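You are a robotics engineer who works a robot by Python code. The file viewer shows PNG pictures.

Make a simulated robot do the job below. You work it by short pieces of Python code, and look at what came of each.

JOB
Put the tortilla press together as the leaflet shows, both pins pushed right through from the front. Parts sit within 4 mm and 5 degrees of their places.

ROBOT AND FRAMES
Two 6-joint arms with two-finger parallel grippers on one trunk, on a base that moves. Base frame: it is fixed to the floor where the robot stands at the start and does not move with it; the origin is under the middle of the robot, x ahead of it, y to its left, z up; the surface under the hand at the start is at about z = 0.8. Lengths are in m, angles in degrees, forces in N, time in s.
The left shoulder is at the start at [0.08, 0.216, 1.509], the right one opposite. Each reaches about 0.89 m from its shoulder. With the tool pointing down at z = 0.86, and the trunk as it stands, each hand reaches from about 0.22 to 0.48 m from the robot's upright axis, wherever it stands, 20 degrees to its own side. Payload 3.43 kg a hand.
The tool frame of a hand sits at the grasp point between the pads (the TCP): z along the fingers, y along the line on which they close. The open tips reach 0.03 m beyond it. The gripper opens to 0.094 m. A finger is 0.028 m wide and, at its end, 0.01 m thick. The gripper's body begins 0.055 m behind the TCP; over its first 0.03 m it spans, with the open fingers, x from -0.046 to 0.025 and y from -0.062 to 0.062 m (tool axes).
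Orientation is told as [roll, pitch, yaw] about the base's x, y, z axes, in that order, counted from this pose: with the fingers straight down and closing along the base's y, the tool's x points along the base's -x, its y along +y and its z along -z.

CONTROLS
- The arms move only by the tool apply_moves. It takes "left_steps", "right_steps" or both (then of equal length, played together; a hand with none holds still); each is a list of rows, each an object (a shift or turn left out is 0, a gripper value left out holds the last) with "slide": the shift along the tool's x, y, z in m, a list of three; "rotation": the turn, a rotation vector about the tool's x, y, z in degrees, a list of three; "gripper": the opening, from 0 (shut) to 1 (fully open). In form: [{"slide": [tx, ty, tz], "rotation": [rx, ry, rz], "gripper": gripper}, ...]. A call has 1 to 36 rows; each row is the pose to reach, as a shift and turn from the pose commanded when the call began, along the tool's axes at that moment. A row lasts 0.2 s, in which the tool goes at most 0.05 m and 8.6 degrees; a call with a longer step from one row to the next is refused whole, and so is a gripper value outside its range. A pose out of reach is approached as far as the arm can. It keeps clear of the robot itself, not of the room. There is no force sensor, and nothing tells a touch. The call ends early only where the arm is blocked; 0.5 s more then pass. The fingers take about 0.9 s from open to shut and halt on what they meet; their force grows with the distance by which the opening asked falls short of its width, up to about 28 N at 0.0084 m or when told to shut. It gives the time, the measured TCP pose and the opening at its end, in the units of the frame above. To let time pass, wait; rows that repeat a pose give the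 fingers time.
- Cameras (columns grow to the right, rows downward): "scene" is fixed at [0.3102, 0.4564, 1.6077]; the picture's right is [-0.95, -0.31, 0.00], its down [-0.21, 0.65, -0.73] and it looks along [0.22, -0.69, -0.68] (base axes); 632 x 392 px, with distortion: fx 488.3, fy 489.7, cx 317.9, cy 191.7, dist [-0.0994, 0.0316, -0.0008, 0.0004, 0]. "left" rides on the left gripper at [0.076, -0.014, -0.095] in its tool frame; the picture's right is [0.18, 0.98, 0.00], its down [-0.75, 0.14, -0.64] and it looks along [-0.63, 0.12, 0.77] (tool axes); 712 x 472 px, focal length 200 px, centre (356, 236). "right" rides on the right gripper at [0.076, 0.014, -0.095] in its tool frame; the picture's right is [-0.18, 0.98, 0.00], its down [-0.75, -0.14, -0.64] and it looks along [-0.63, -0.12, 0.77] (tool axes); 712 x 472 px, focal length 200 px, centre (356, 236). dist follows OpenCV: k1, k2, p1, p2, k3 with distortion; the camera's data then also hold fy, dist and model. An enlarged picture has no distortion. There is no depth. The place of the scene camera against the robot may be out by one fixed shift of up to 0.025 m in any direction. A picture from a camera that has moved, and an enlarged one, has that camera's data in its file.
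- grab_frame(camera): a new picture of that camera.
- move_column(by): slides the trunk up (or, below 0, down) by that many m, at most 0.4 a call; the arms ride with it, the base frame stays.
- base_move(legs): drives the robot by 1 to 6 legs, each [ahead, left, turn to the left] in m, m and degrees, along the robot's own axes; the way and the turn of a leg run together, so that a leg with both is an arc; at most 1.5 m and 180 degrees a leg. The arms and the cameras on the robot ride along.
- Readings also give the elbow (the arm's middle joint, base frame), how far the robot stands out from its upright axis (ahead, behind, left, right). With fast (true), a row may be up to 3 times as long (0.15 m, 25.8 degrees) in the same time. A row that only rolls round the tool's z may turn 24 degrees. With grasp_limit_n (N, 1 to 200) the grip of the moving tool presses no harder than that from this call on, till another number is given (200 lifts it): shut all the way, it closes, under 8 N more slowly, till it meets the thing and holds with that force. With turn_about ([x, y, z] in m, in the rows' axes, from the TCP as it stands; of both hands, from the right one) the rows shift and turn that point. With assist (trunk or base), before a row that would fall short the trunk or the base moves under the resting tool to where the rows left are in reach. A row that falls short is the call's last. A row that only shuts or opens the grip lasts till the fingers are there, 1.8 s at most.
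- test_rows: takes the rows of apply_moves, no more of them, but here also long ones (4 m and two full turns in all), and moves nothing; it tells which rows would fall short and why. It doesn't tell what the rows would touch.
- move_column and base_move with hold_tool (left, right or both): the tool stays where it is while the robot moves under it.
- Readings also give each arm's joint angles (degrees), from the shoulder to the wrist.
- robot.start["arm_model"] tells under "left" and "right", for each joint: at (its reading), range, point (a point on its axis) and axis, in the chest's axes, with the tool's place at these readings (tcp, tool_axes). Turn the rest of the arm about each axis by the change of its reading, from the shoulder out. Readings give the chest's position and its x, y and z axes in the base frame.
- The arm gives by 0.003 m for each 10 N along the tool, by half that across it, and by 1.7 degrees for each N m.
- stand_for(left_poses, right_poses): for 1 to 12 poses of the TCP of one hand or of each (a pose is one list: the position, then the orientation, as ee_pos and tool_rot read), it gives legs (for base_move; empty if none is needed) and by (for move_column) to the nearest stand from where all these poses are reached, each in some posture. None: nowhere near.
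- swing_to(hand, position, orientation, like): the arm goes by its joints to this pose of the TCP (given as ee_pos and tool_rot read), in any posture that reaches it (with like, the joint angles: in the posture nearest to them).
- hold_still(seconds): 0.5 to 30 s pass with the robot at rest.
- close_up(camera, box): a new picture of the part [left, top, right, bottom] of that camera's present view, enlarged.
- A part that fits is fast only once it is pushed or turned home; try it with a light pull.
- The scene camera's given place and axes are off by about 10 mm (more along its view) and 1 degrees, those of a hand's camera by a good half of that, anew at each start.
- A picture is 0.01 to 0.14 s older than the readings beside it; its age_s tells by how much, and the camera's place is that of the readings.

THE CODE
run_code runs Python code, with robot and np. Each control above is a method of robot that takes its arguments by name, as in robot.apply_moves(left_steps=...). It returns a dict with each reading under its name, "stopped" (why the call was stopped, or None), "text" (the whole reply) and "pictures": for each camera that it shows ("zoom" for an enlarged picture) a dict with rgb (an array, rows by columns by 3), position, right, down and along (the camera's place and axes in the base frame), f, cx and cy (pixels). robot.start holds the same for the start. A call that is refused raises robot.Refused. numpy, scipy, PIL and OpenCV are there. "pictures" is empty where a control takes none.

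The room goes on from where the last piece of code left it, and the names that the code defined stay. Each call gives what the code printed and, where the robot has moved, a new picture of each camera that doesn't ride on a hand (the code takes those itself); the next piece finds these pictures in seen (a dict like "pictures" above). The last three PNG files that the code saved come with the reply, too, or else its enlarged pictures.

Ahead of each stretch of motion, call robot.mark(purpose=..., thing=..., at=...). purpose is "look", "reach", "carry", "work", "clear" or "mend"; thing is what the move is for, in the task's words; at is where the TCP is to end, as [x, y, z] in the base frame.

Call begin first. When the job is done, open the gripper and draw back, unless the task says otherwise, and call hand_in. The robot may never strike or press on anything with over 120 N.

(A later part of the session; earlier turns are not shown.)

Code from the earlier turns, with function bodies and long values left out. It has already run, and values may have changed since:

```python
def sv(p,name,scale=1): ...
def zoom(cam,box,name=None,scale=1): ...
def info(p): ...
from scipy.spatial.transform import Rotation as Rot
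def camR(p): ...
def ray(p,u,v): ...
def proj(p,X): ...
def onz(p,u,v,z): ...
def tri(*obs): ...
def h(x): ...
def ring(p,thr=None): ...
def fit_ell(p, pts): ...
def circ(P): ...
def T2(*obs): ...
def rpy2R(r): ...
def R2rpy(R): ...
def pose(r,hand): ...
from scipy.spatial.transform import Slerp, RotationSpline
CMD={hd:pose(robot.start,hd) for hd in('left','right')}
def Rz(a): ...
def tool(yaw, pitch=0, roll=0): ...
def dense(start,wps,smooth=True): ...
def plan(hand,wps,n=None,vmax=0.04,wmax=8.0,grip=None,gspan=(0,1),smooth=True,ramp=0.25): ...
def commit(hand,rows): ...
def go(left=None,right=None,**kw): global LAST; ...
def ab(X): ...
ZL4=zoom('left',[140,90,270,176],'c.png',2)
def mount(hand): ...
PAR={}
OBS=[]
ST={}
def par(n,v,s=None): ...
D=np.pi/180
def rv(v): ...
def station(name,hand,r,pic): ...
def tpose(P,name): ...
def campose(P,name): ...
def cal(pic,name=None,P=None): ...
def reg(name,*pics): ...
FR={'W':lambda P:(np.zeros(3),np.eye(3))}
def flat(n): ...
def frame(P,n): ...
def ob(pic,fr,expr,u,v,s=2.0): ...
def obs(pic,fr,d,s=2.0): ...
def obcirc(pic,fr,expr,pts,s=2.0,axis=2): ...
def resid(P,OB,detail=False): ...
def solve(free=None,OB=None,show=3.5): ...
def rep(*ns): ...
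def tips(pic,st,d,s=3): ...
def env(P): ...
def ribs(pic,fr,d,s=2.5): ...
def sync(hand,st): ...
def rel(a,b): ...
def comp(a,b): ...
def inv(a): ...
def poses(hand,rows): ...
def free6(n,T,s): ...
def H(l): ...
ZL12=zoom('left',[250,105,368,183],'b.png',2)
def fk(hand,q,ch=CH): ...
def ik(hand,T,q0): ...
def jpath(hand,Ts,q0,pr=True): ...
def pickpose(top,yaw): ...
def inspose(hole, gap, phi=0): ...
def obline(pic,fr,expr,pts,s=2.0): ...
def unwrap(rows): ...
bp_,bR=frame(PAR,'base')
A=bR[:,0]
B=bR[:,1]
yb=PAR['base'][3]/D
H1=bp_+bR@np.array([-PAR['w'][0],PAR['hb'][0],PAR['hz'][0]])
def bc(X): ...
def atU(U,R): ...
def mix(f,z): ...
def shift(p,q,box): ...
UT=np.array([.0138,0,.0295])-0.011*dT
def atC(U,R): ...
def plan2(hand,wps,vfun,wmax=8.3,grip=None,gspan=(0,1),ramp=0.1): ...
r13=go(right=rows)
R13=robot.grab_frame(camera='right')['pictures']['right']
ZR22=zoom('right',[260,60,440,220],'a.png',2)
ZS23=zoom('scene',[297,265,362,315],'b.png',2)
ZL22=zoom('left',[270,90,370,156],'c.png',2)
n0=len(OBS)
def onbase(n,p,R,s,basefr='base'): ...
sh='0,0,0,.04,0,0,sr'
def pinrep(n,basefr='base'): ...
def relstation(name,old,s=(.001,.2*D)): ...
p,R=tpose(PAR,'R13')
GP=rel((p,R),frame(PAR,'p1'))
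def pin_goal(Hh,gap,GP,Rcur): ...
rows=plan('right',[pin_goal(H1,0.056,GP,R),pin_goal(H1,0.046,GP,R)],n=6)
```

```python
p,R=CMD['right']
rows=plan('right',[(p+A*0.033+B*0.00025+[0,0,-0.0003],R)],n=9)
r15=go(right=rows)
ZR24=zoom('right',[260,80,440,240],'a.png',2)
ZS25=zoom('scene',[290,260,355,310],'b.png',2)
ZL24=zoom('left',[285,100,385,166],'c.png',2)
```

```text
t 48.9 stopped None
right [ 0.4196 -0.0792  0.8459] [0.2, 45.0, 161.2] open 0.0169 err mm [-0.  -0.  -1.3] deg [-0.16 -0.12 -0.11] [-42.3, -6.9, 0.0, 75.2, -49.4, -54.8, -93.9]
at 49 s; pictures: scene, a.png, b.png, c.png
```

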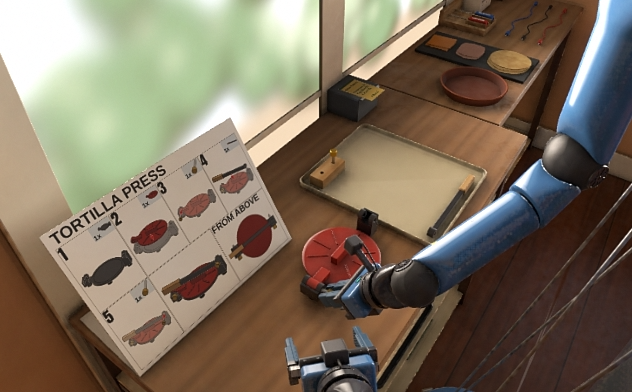

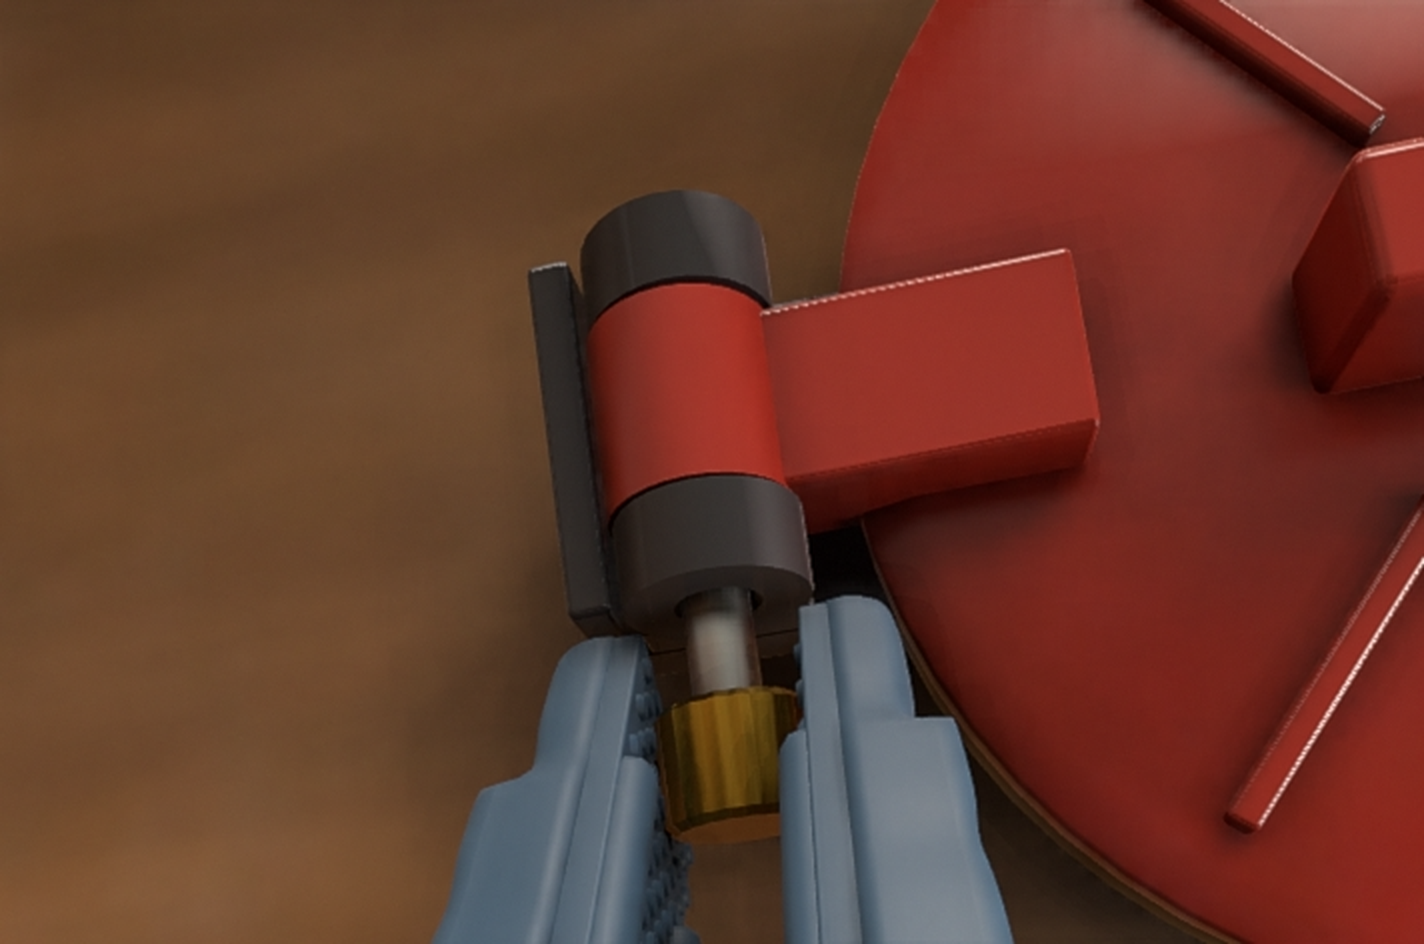

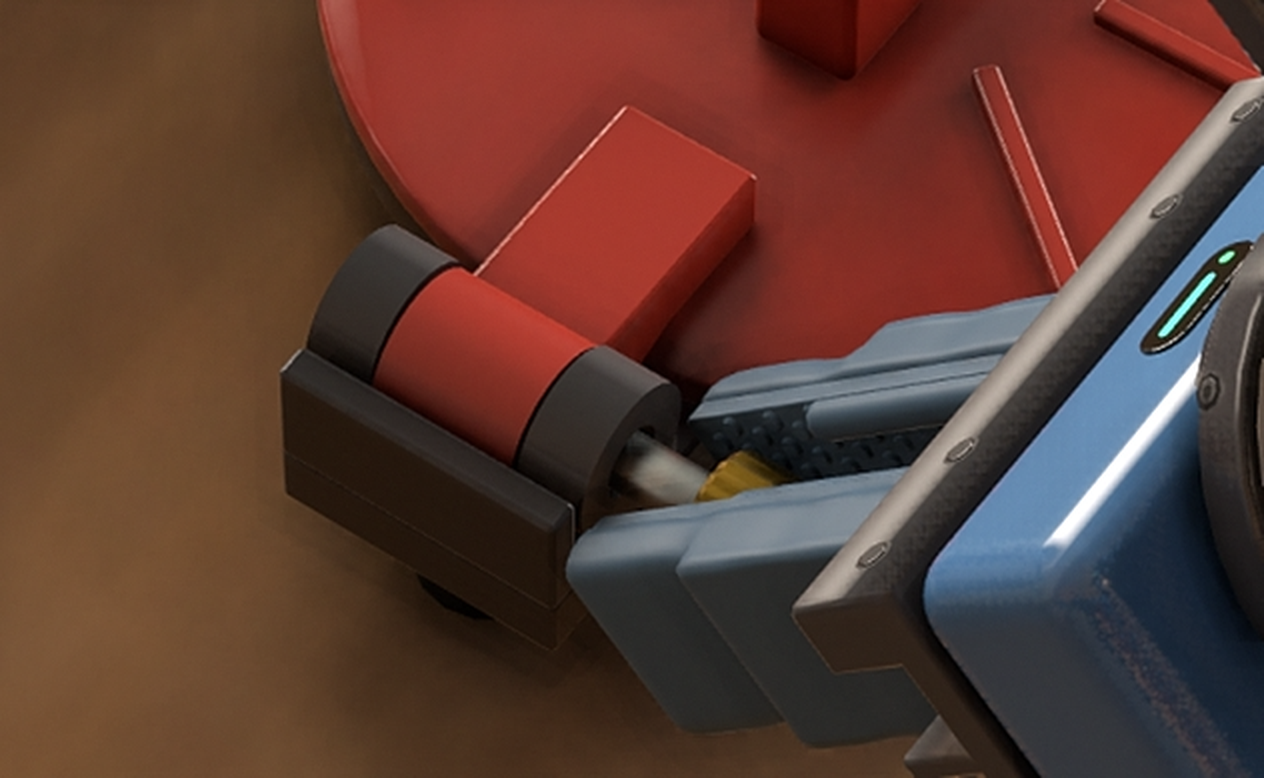

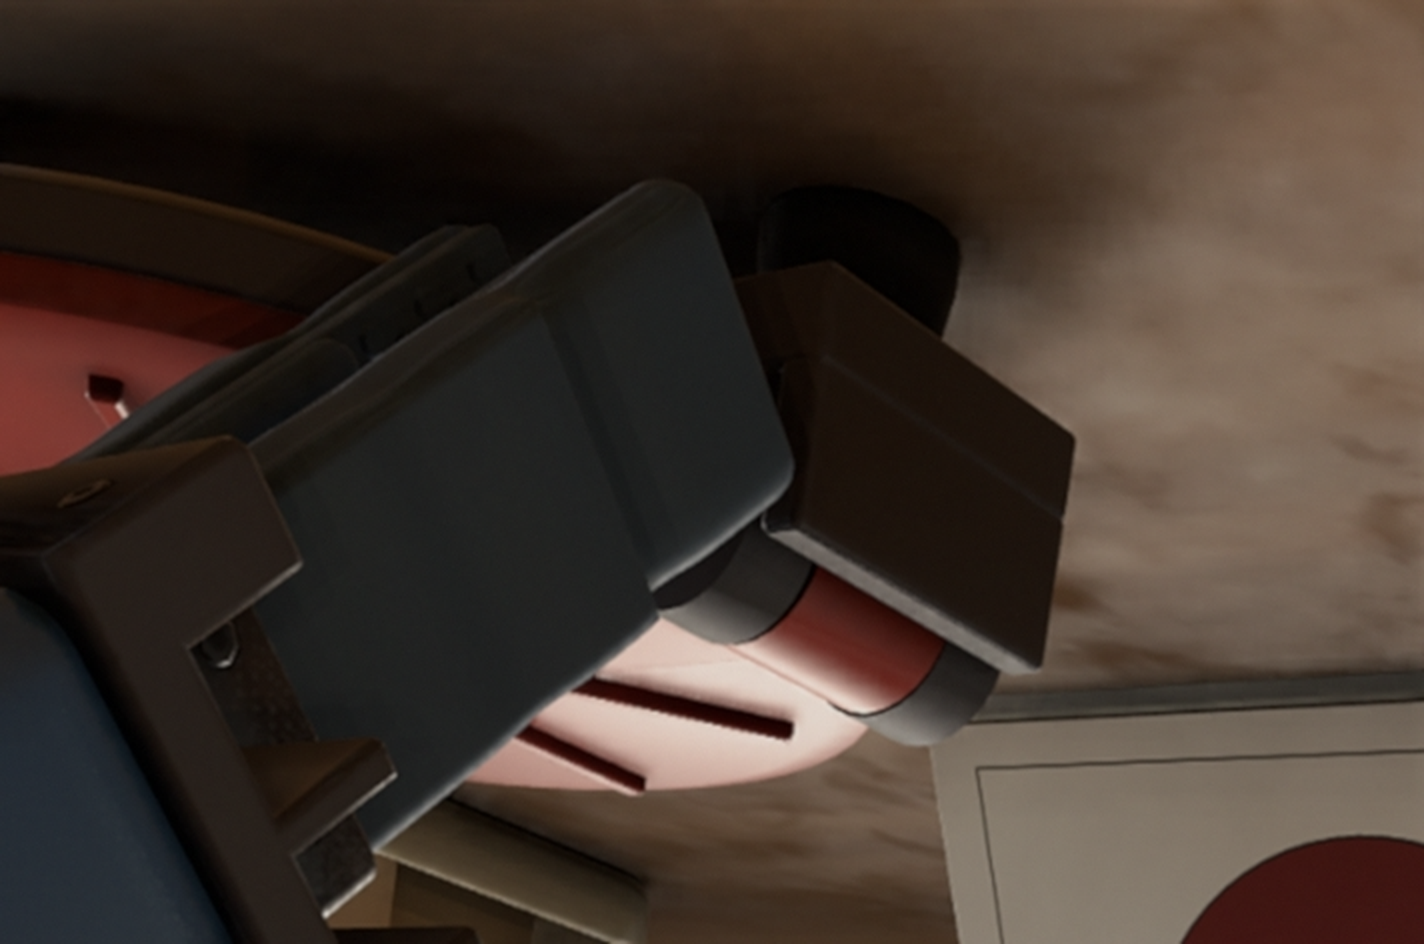

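```python
def line(hand,steps):
    # steps: list of (offset in base frame, gripper or None)
    p0,R0_=CMD[hand]; rows=[]
    for d,g in steps:
        r={'slide':(R0_.T@np.array(d,float)).round(5).tolist(),'rotation':[0,0,0]}
        if g is not None: r['gripper']=g
        rows.append(r)
    return rows
p,R=CMD['right']
robot.mark(purpose='work',thing='first pin',at=(p-A*0.0108).round(4).tolist())
Z3=np.zeros(3)
steps=[(Z3,0.24),(-A*0.004,None),(-A*0.014,None),(-A*0.025,None),(-A*0.030,None),(-A*0.030,0.0)]+[(-A*s,None) for s in(0.028,0.0245,0.021,0.0175,0.0145,0.0125,0.0112)]
r16=go(right=line('right',steps))
ZR25=zoom('right',[260,80,440,240],'a.png',2)
ZS26=zoom('scene',[290,260,355,310],'b.png',2)
ZL25=zoom('left',[285,100,385,166],'c.png',2)
```

```text
t 52.7 stopped None
right [ 0.4078 -0.0748  0.8471] [0.2, 44.9, 161.2] open 0.0001 err mm [-1.2  0.8 -0.1] deg [-0.13 -0.02 -0.11] [-44.4, -7.8, 0.0, 76.1, -49.4, -56.3, -92.4]
at 53 s; pictures: scene, a.png, b.png, c.png
```

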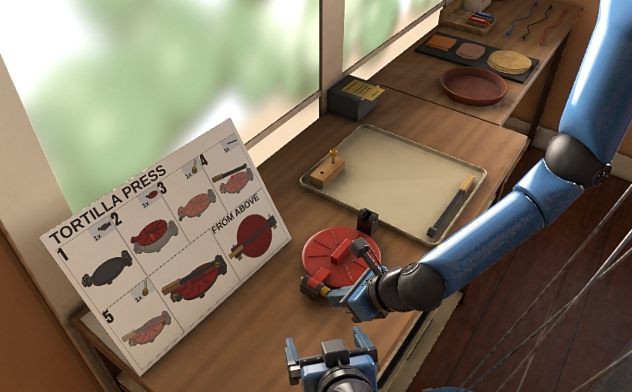

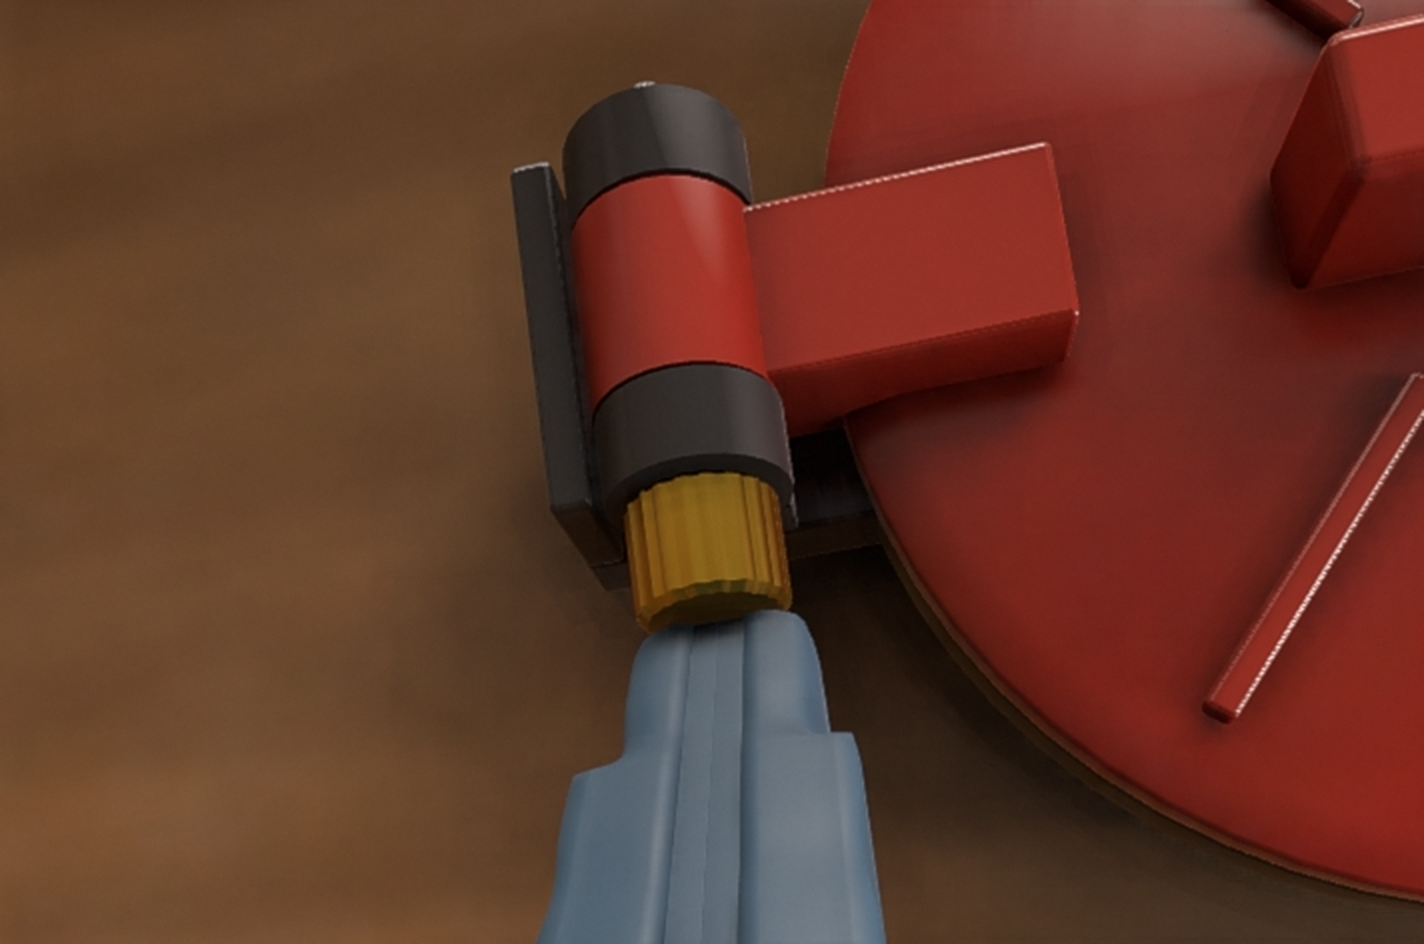

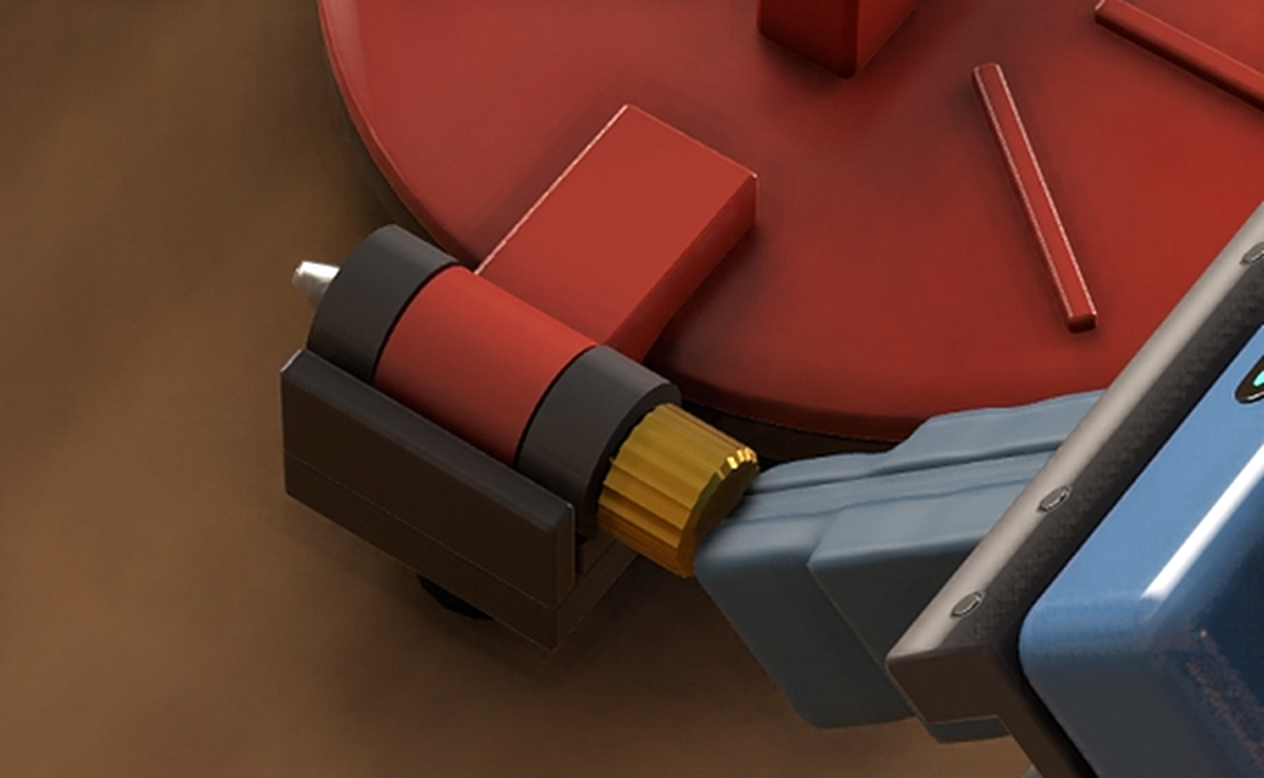

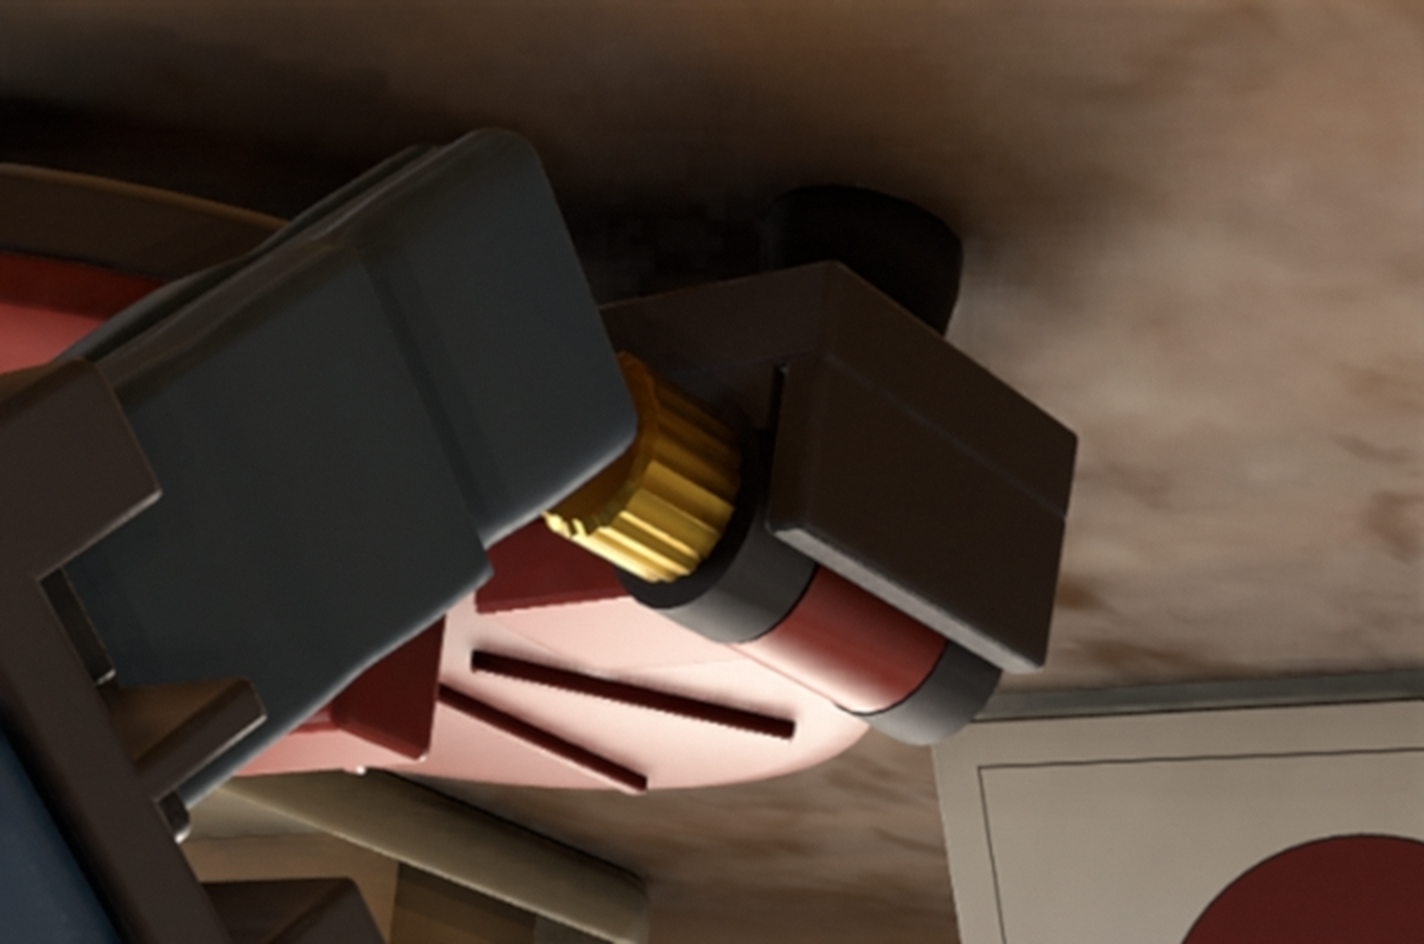

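```python
station('R16','right',r16,ZR25); reg('R16',ZR25); relstation('L16','L13'); reg('L16',ZL25); reg('S',ZS26); n0=len(OBS)
onbase('p1b',[-.022,.1,.0115],np.eye(3),[.005,.0005,.0005,1e-5,1*D,1*D])
obs(ZR25,'base',{'-w,bl,zb':(606,590),'-w,bl,zw':(553,509),'w,bl,zw':(512,170)},3)
obcirc(ZR25,'base','-w,hb,hz,rl_',H([(625,481),(700,453),(760,460),(785,480)]),axis=0)
obcirc(ZR25,'base','-g1,hb,hz,rl_',H([(600,405),(640,376),(700,363),(760,376)]),axis=0)
obcirc(ZR25,'base','w,hb,hz,rl_',H([(575,120),(610,95),(680,86),(730,108)]),axis=0)
obs(ZL25,'base',{'-w,bl,zb':(835,261),'w,bl,zb':(1078,438),'w,bl,zw':(1043,669)}); obs(ZS26,'base',{'-w,bl,zb':(554,651),'w,bl,zb':(285,493)})
obcirc(ZR25,'p1b','0,0,0,hr',H([(640,492),(680,476),(720,472),(760,480)]),3,axis=0)
obcirc(ZS26,'p1b','0,0,0,hr',H([(599,500),(612,460),(635,427),(662,405)]),3,axis=0)
obcirc(ZL25,'p1b','0,0,0,hr',H([(740,470),(728,520),(700,562),(668,581)]),3,axis=0)
obs(ZS26,'p1b',{'sl,0,0':(297,272)},3)
solve(['st_R16','st_L16','p1b'],OBS[n0:],show=2); pinrep('p1b'); print('face at',-PAR['w'])
ZS27=zoom('scene',[420,170,485,242],'a.png',2)
```

```text
rms px(2x) 1.822976332011343
  big R16 base -w,hb,hz,rl_ [4.  0.8 3.3 6. ]
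underside [-22.3329 100.0111  11.3829] tip [ 30.2415 100.5962  11.8009] dir deg (b,z) [0.6376 0.4555]
face at [-0.0212]
at 53 s; pictures: a.png
```

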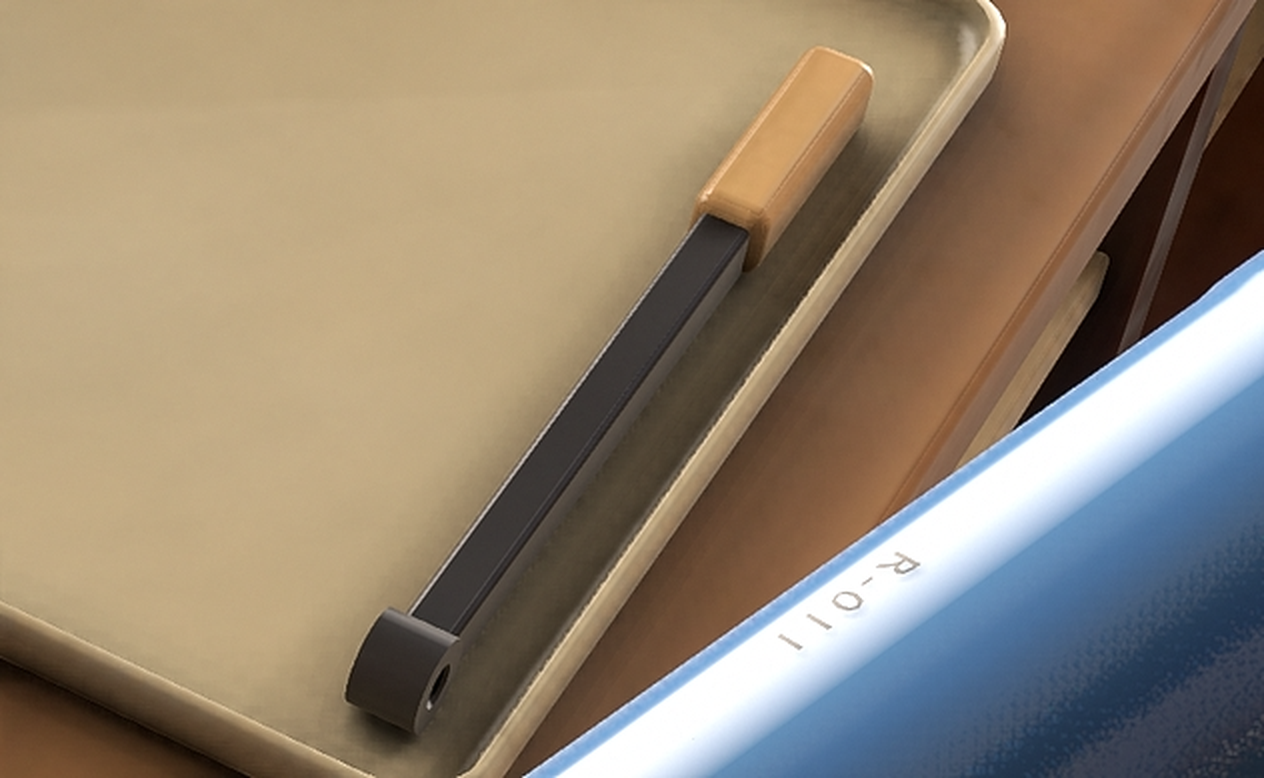

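```python
reg('S',ZS27); n0=len(OBS)
e0=tri((cal(ZS27),h(437),h(687)),(cal(ZL4),h(494),h(279))); print(e0)
free6('lev0',(e0[0]+A*0.0077,Rz(yb-90)),[.005]*3+[.3*D,1*D,3*D])
for n,v in dict(lw=.0077,lr=.011,bw=.006,bh=.009,hx0=.165,hx1=.235,hw=.009,hh=.011).items(): par(n,v,.001 if n in('lw','bw','hw','lr') else .003)
obs(ZS27,'lev0',{'0,-lw,0':(437,687),'hx0,bw,bh':(706,214),'hx0,-bw,bh':(750,232)},3); obs(ZL4,'lev0',{'0,-lw,0':(494,279),'hx0,-bw,bh':(287,429)},3)
obcirc(ZS27,'lev0','0,-lw,0,lr',H([(456,640),(440,655),(421,690),(415,728)]),axis=1); obcirc(ZS27,'lev0','0,lw,0,lr',H([(388,609),(365,637),(347,680),(347,698)]),axis=1)
obcirc(ZL4,'lev0','0,-lw,0,lr',H([(513,265),(505,325),(493,349),(480,320)]),axis=1); obcirc(ZL4,'lev0','0,lw,0,lr',H([(627,300),(620,355),(606,387)]),axis=1)
obline(ZS27,'lev0','0,bw,bh,.16,bw,bh',H([(410,611),(560,409),(703,217)])); obline(ZS27,'lev0','0,-bw,bh,.16,-bw,bh',H([(450,630),(600,433),(748,235)]),3)
obline(ZL4,'lev0','0,-bw,bh,.16,-bw,bh',H([(478,329),(290,428)]),3); obline(ZL4,'lev0','0,bw,bh,.16,bw,bh',H([(533,368),(345,446)]),3)
obs(ZS27,'lev0',{'hx1,hw,hh':(815,42),'hx1,-hw,hh':(876,65)},5)
solve(['lev0','lw','lr','bw','bh','hx0','hx1','hw','hh'],OBS[n0:],show=2); rep('lev0','lw','lr','bw','bh','hx0','hx1','hw','hh')
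Lv=frame(PAR,'lev0'); print(Lv[0],Rot.from_matrix(Lv[1]).as_euler('xyz',degrees=True), 'mid',Lv[0]+Lv[1][:,0]*0.1)
ylv=Rot.from_matrix(Lv[1]).as_euler('xyz',degrees=True)[2]
g=Lv[0]+Lv[1][:,0]*0.095+[0,0,0.024]
for yw_ in(ylv,ylv+180): jpath('right',[(g+[0,0,.06],tool(yw_)),(g,tool(yw_))],[40,-10,0,85,0,-80,0])
g2=bp_+B*(-0.005)+[0,0,0.0375+0.024]
for yw_ in(ylv+180,ylv): jpath('right',[(g2,tool(yw_))],[0,0,0,85,0,-80,0])
# tray rim next to the lever
for u,v in((700,470),(800,340),(600,600)): X=onz(cal(ZS27),h(u),h(v),0.818); print('rim',(Lv[1].T@(X-Lv[0])).round(4))
```

```text
(array([ 0.2585, -0.3229,  0.8155]), [0.0001, 0.0001])
rms px(2x) 1.6886436065715573
lev0 [ 265.9 -325.4  815.9    2.7    7.1   -0.9] +- [ 0.1  0.6  0.4  4.  11.2  2. ]
lw [7.7] +- [0.1]
lr [10.5] +- [0.3]
bw [5.2] +- [0.2]
bh [4.2] +- [0.5]
hx0 [165.5] +- [1.]
hx1 [232.4] +- [2.1]
hw [8.1] +- [0.6]
hh [8.7] +- [1.8]
[ 0.2659 -0.3254  0.8159] [  -0.4342    0.0158 -108.5475] mid [ 0.2341 -0.4202  0.8159]
[ 0.236 -0.416  0.9  ] [ 52. -16.   0. 105.  -0. -89.  56.] 
[ 0.236 -0.416  0.84 ] [ 52. -14.   0.  92.  -0. -78.  56.] 
[ 0.236 -0.416  0.9  ] [  52.  -16.    0.  105.   -0.  -89. -124.] 
[ 0.236 -0.416  0.84 ] [  52.  -14.    0.   92.   -0.  -78. -124.] 
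[ 0.438 -0.196  0.886] [ -3.   1.   0.  86.   0. -87. -68.] 
[ 0.438 -0.196  0.886] [ -3.   1.   0.  86.   0. -87. 112.] 
rim [ 0.0891 -0.0267  0.0019]
rim [ 0.1405 -0.0281  0.0019]
rim [ 0.0404 -0.0254  0.0019]
at 53 s; pictures: none, as the robot has not moved
```

```python
p,R=CMD['right']
GX=0.122
gl=Lv[0]+Lv[1][:,0]*GX; gl[2]=0.8049+0.002+0.0295; RLV=tool(ylv+180); print(gl)
Sl=Slerp([0,1],Rot.from_matrix([R,RLV]))
wps=[(p-A*0.02+[0,0,0.012],R),(p-A*0.06-B*0.06+[0,0,0.06],Sl(0.2).as_matrix()),(gl+B*0.07+A*0.005+[0,0,0.075],Sl(0.9).as_matrix()),(gl+[0,0,0.035],RLV)]
rows=plan2('right',wps,lambda a,b:min(0.04,0.012+0.6*a,0.01+0.5*b),grip=0.23,gspan=(0.3,0.7),ramp=0.08); print(len(rows))
Ts=poses('right',rows); qs=jpath('right',Ts,r16['right_joint angles'],False)
for T_,q in zip(Ts,qs): print('tip',bc(T_[0]+T_[1]@[0,0,.03]).round(3),'cam',bc(T_[0]+T_[1]@[.085,.014,-.095]).round(3),q.round(0))
t=robot.test_rows(right_steps=rows)['text']; print(t)
if t.startswith('every'):
    robot.mark(purpose='reach',thing='lever',at=gl.round(4).tolist())
    r17=go(right=rows)
    R17=robot.grab_frame(camera='right')['pictures']['right']; sv(R17,'a.png',2)
    ZS28=zoom('scene',[420,160,495,242],'b.png',2)
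    ZL26=zoom('left',[140,90,270,176],'c.png',2)
```

```text
[ 0.2271 -0.4411  0.8364]
17
tip [-0.049  0.1    0.004] cam [-0.077  0.086  0.153] [-45.  -8.   0.  77. -49. -57. -93.]
tip [-0.065  0.099  0.014] cam [-0.093  0.086  0.163] [-48. -10.   0.  81. -48. -61. -92.]
tip [-0.087  0.082  0.035] cam [-0.11   0.064  0.184] [-50. -14.   0.  90. -44. -68. -89.]
tip [-0.102  0.052  0.055] cam [-0.12   0.029  0.204] [-50. -19.   0.  99. -39. -74. -87.]
tip [-0.111  0.024  0.059] cam [-0.125 -0.005  0.207] [-47. -22.   0. 103. -36. -76. -84.]
tip [-0.116 -0.005  0.059] cam [-0.126 -0.04   0.206] [-41. -25.   0. 107. -32. -76. -83.]
tip [-0.118 -0.035  0.059] cam [-0.125 -0.076  0.205] [-33. -27.   0. 110. -28. -75. -84.]
tip [-0.118 -0.067  0.059] cam [-0.124 -0.114  0.203] [-23. -29.   0. 112. -23. -73. -88.]
tip [-0.117 -0.099  0.058] cam [-0.121 -0.154  0.2  ] [-10. -30.   0. 114. -18. -72. -95.]
tip [-0.115 -0.133  0.058] cam [-0.12  -0.195  0.197] [   5.  -30.    0.  114.  -12.  -73. -103.]
tip [-0.114 -0.168  0.058] cam [-0.119 -0.236  0.193] [  19.  -28.    0.  114.   -7.  -75. -111.]
tip [-0.114 -0.204  0.057] cam [-0.121 -0.277  0.19 ] [  32.  -25.    0.  113.   -4.  -80. -118.]
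tip [-0.115 -0.24   0.057] cam [-0.125 -0.319  0.186] [  42.  -21.    0.  110.   -1.  -85. -122.]
tip [-0.118 -0.272  0.041] cam [-0.13  -0.354  0.168] [  50.  -17.    0.  105.   -0.  -85. -125.]
tip [-0.12  -0.29   0.027] cam [-0.133 -0.374  0.153] [  54.  -15.    0.  100.   -0.  -85. -127.]
tip [-0.122 -0.301  0.019] cam [-0.135 -0.386  0.144] [  56.  -13.    0.   97.   -0.  -84. -128.]
tip [-0.122 -0.304  0.017] cam [-0.136 -0.389  0.142] [  57.  -13.    0.   97.   -0.  -84. -128.]
right hand would fall short: row 12, 13, 14, 15, 16, 17 (row 12: the arm would meet the robot's body; short by 0.038 m and 9.0 degrees; another posture of the arm reaches the last pose; with assist the robot looks for a place from which the rows are in reach)
at 53 s; pictures: scene
```

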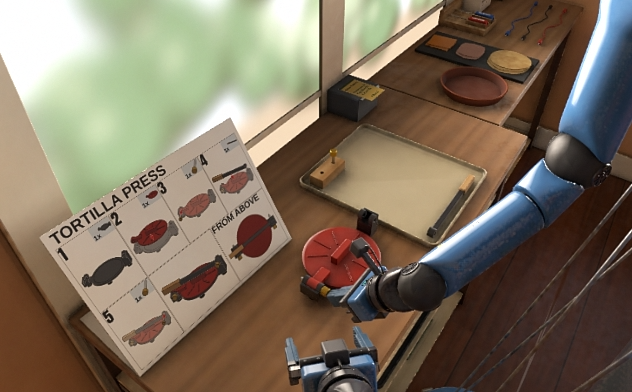

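```python
def W(a,b,z): return bp_+bR@np.array([a,b,z])
def trypath(wps,vf,**k):
    rows=plan2('right',wps,vf,**k); Ts=poses('right',rows); qs=jpath('right',Ts,LAST['right_joint angles'],False)
    for T_,q in zip(Ts,qs): print('tip',bc(T_[0]+T_[1]@[0,0,.03]).round(3),q.round(0),'elbow',fk('right',q)[2][3].round(3))
    t=robot.test_rows(right_steps=rows)['text']; print(t); return rows,t
wps=[(p-A*0.015+[0,0,0.014],R),(W(-0.07,0.04,0.09),Sl(0.25).as_matrix()),(W(-0.045,-0.12,0.105),Sl(0.7).as_matrix()),(W(-0.085,-0.26,0.09),RLV),(gl+[0,0,0.035],RLV)]
rows,t=trypath(wps,lambda a,b:min(0.04,0.012+0.6*a,0.01+0.5*b),grip=0.23,gspan=(0.3,0.7),ramp=0.08)
last=dict(rows[-1]); last['slide']=(R.T@(gl-p)).tolist(); print(robot.test_rows(right_steps=rows+[last])['text'])
```

```text
tip [-0.048  0.1    0.005] [-45.  -9.   0.  78. -49. -57. -93.] elbow [ 0.068 -0.228  1.144]
tip [-0.06   0.099  0.018] [-47. -10.   0.  82. -47. -61. -93.] elbow [ 0.061 -0.236  1.144]
tip [-0.061  0.085  0.04 ] [-45. -12.   0.  90. -42. -67. -93.] elbow [ 0.052 -0.244  1.145]
tip [-0.057  0.06   0.058] [-40. -14.   0.  96. -37. -70. -94.] elbow [ 0.04  -0.25   1.147]
tip [-0.053  0.033  0.066] [-35. -16.   0. 101. -33. -72. -95.] elbow [ 0.028 -0.251  1.149]
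tip [-0.05   0.007  0.07 ] [-29. -17.   0. 104. -29. -74. -95.] elbow [ 0.018 -0.249  1.15 ]
tip [-0.046 -0.021  0.073] [-21. -18.   0. 106. -24. -75. -96.] elbow [ 0.009 -0.243  1.151]
tip [-0.043 -0.052  0.075] [-13. -18.   0. 108. -20. -77. -98.] elbow [ 0.003 -0.233  1.152]
tip [-0.04  -0.083  0.076] [  -4.  -18.    0.  109.  -15.  -79. -101.] elbow [ 0.002 -0.221  1.152]
tip [-0.039 -0.115  0.076] [   6.  -17.    0.  110.  -11.  -81. -104.] elbow [ 0.008 -0.208  1.15 ]
tip [-0.041 -0.15   0.075] [  15.  -16.    0.  109.   -7.  -84. -107.] elbow [ 0.016 -0.198  1.149]
tip [-0.051 -0.187  0.072] [  25.  -15.    0.  109.   -4.  -86. -110.] elbow [ 0.025 -0.19   1.148]
tip [-0.065 -0.223  0.067] [  35.  -14.    0.  107.   -2.  -89. -114.] elbow [ 0.036 -0.185  1.147]
tip [-0.083 -0.257  0.061] [  44.  -13.    0.  105.   -0.  -92. -116.] elbow [ 0.049 -0.186  1.146]
tip [-0.101 -0.283  0.044] [  51.  -13.    0.  102.   -0.  -89. -122.] elbow [ 0.053 -0.182  1.146]
tip [-0.113 -0.296  0.029] [  54.  -13.    0.   99.   -0.  -86. -126.] elbow [ 0.055 -0.18   1.146]
tip [-0.12  -0.303  0.019] [  56.  -13.    0.   97.   -0.  -85. -128.] elbow [ 0.056 -0.18   1.146]
tip [-0.122 -0.304  0.017] [  57.  -13.    0.   97.   -0.  -84. -128.] elbow [ 0.057 -0.18   1.146]
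every row is in reach
every row is in reach
at 53 s; pictures: scene
```

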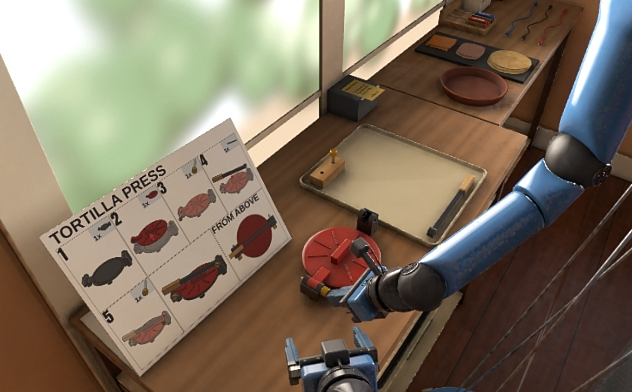

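```python
robot.mark(purpose='reach',thing='lever',at=gl.round(4).tolist())
r17=go(right=rows)
R17=robot.grab_frame(camera='right')['pictures']['right']; sv(R17,'a.png',2)
ZS28=zoom('scene',[420,160,495,242],'b.png',2)
ZL26=zoom('left',[140,90,270,176],'c.png',2)
```

```text
t 56.6 stopped None
right [ 0.2277 -0.442   0.8715] [-0.5, -0.2, 71.3] open 0.0216 err mm [ 0.6 -0.9  0.1] deg [ 0.03 -0.54 -0.15] [57.2, -12.7, 0.0, 96.6, 0.4, -83.6, -128.5]
at 57 s; pictures: scene, a.png, b.png, c.png
```

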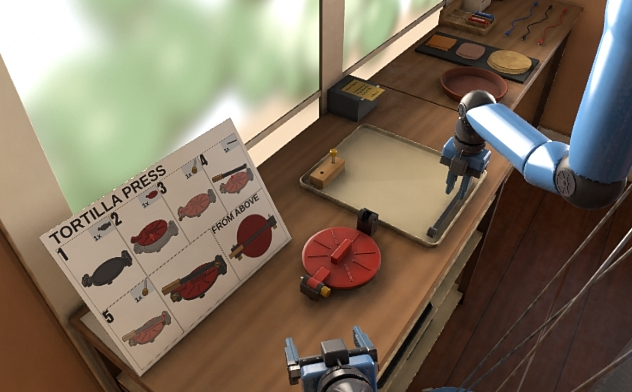

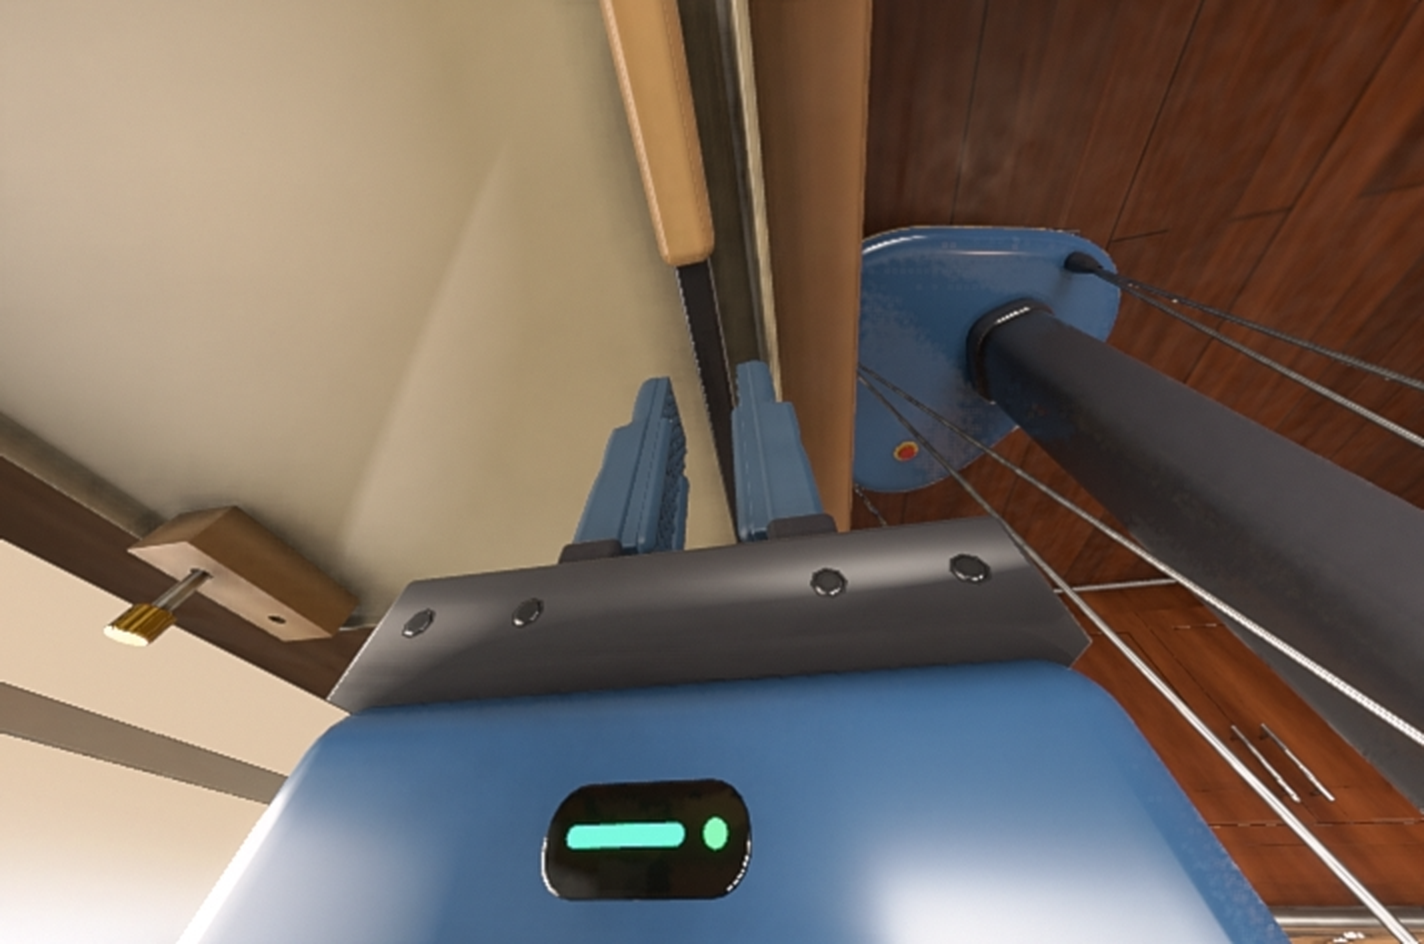

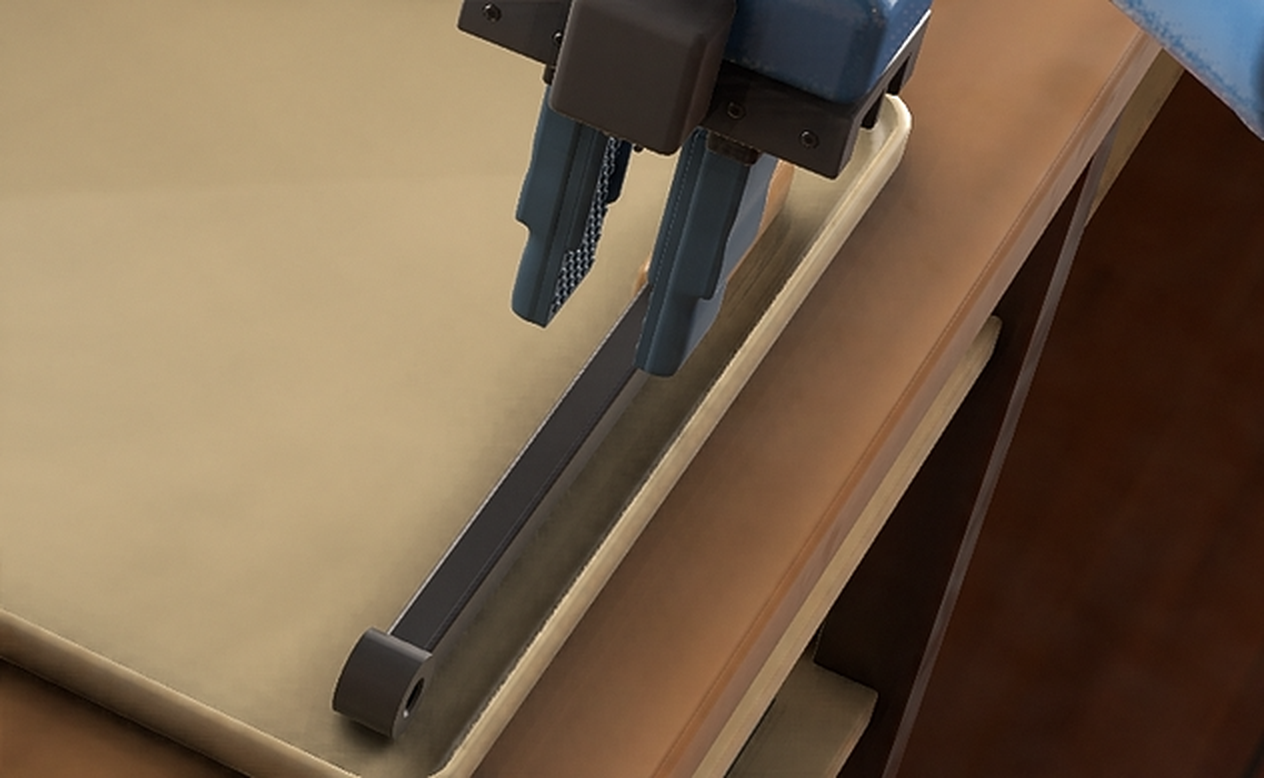

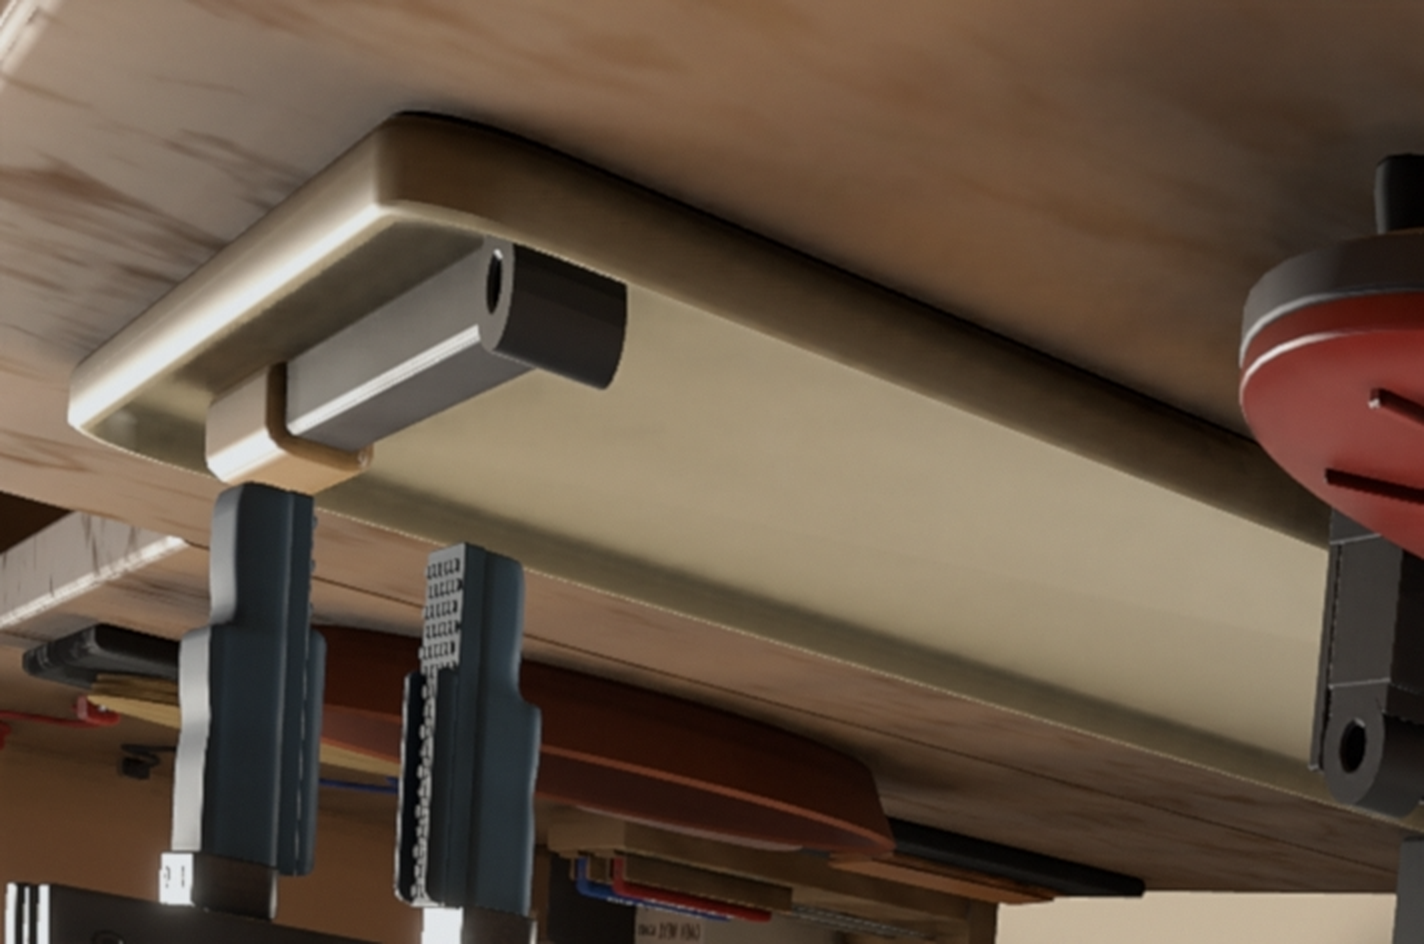

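```python
ZR26=zoom('right',[270,80,440,270],'a.png',2)
ZR27=zoom('right',[290,0,420,150],'b.png',2)
ZS29=zoom('scene',[290,260,355,310],'c.png',2)
```

```text
at 57 s; pictures: a.png, b.png, c.png
```

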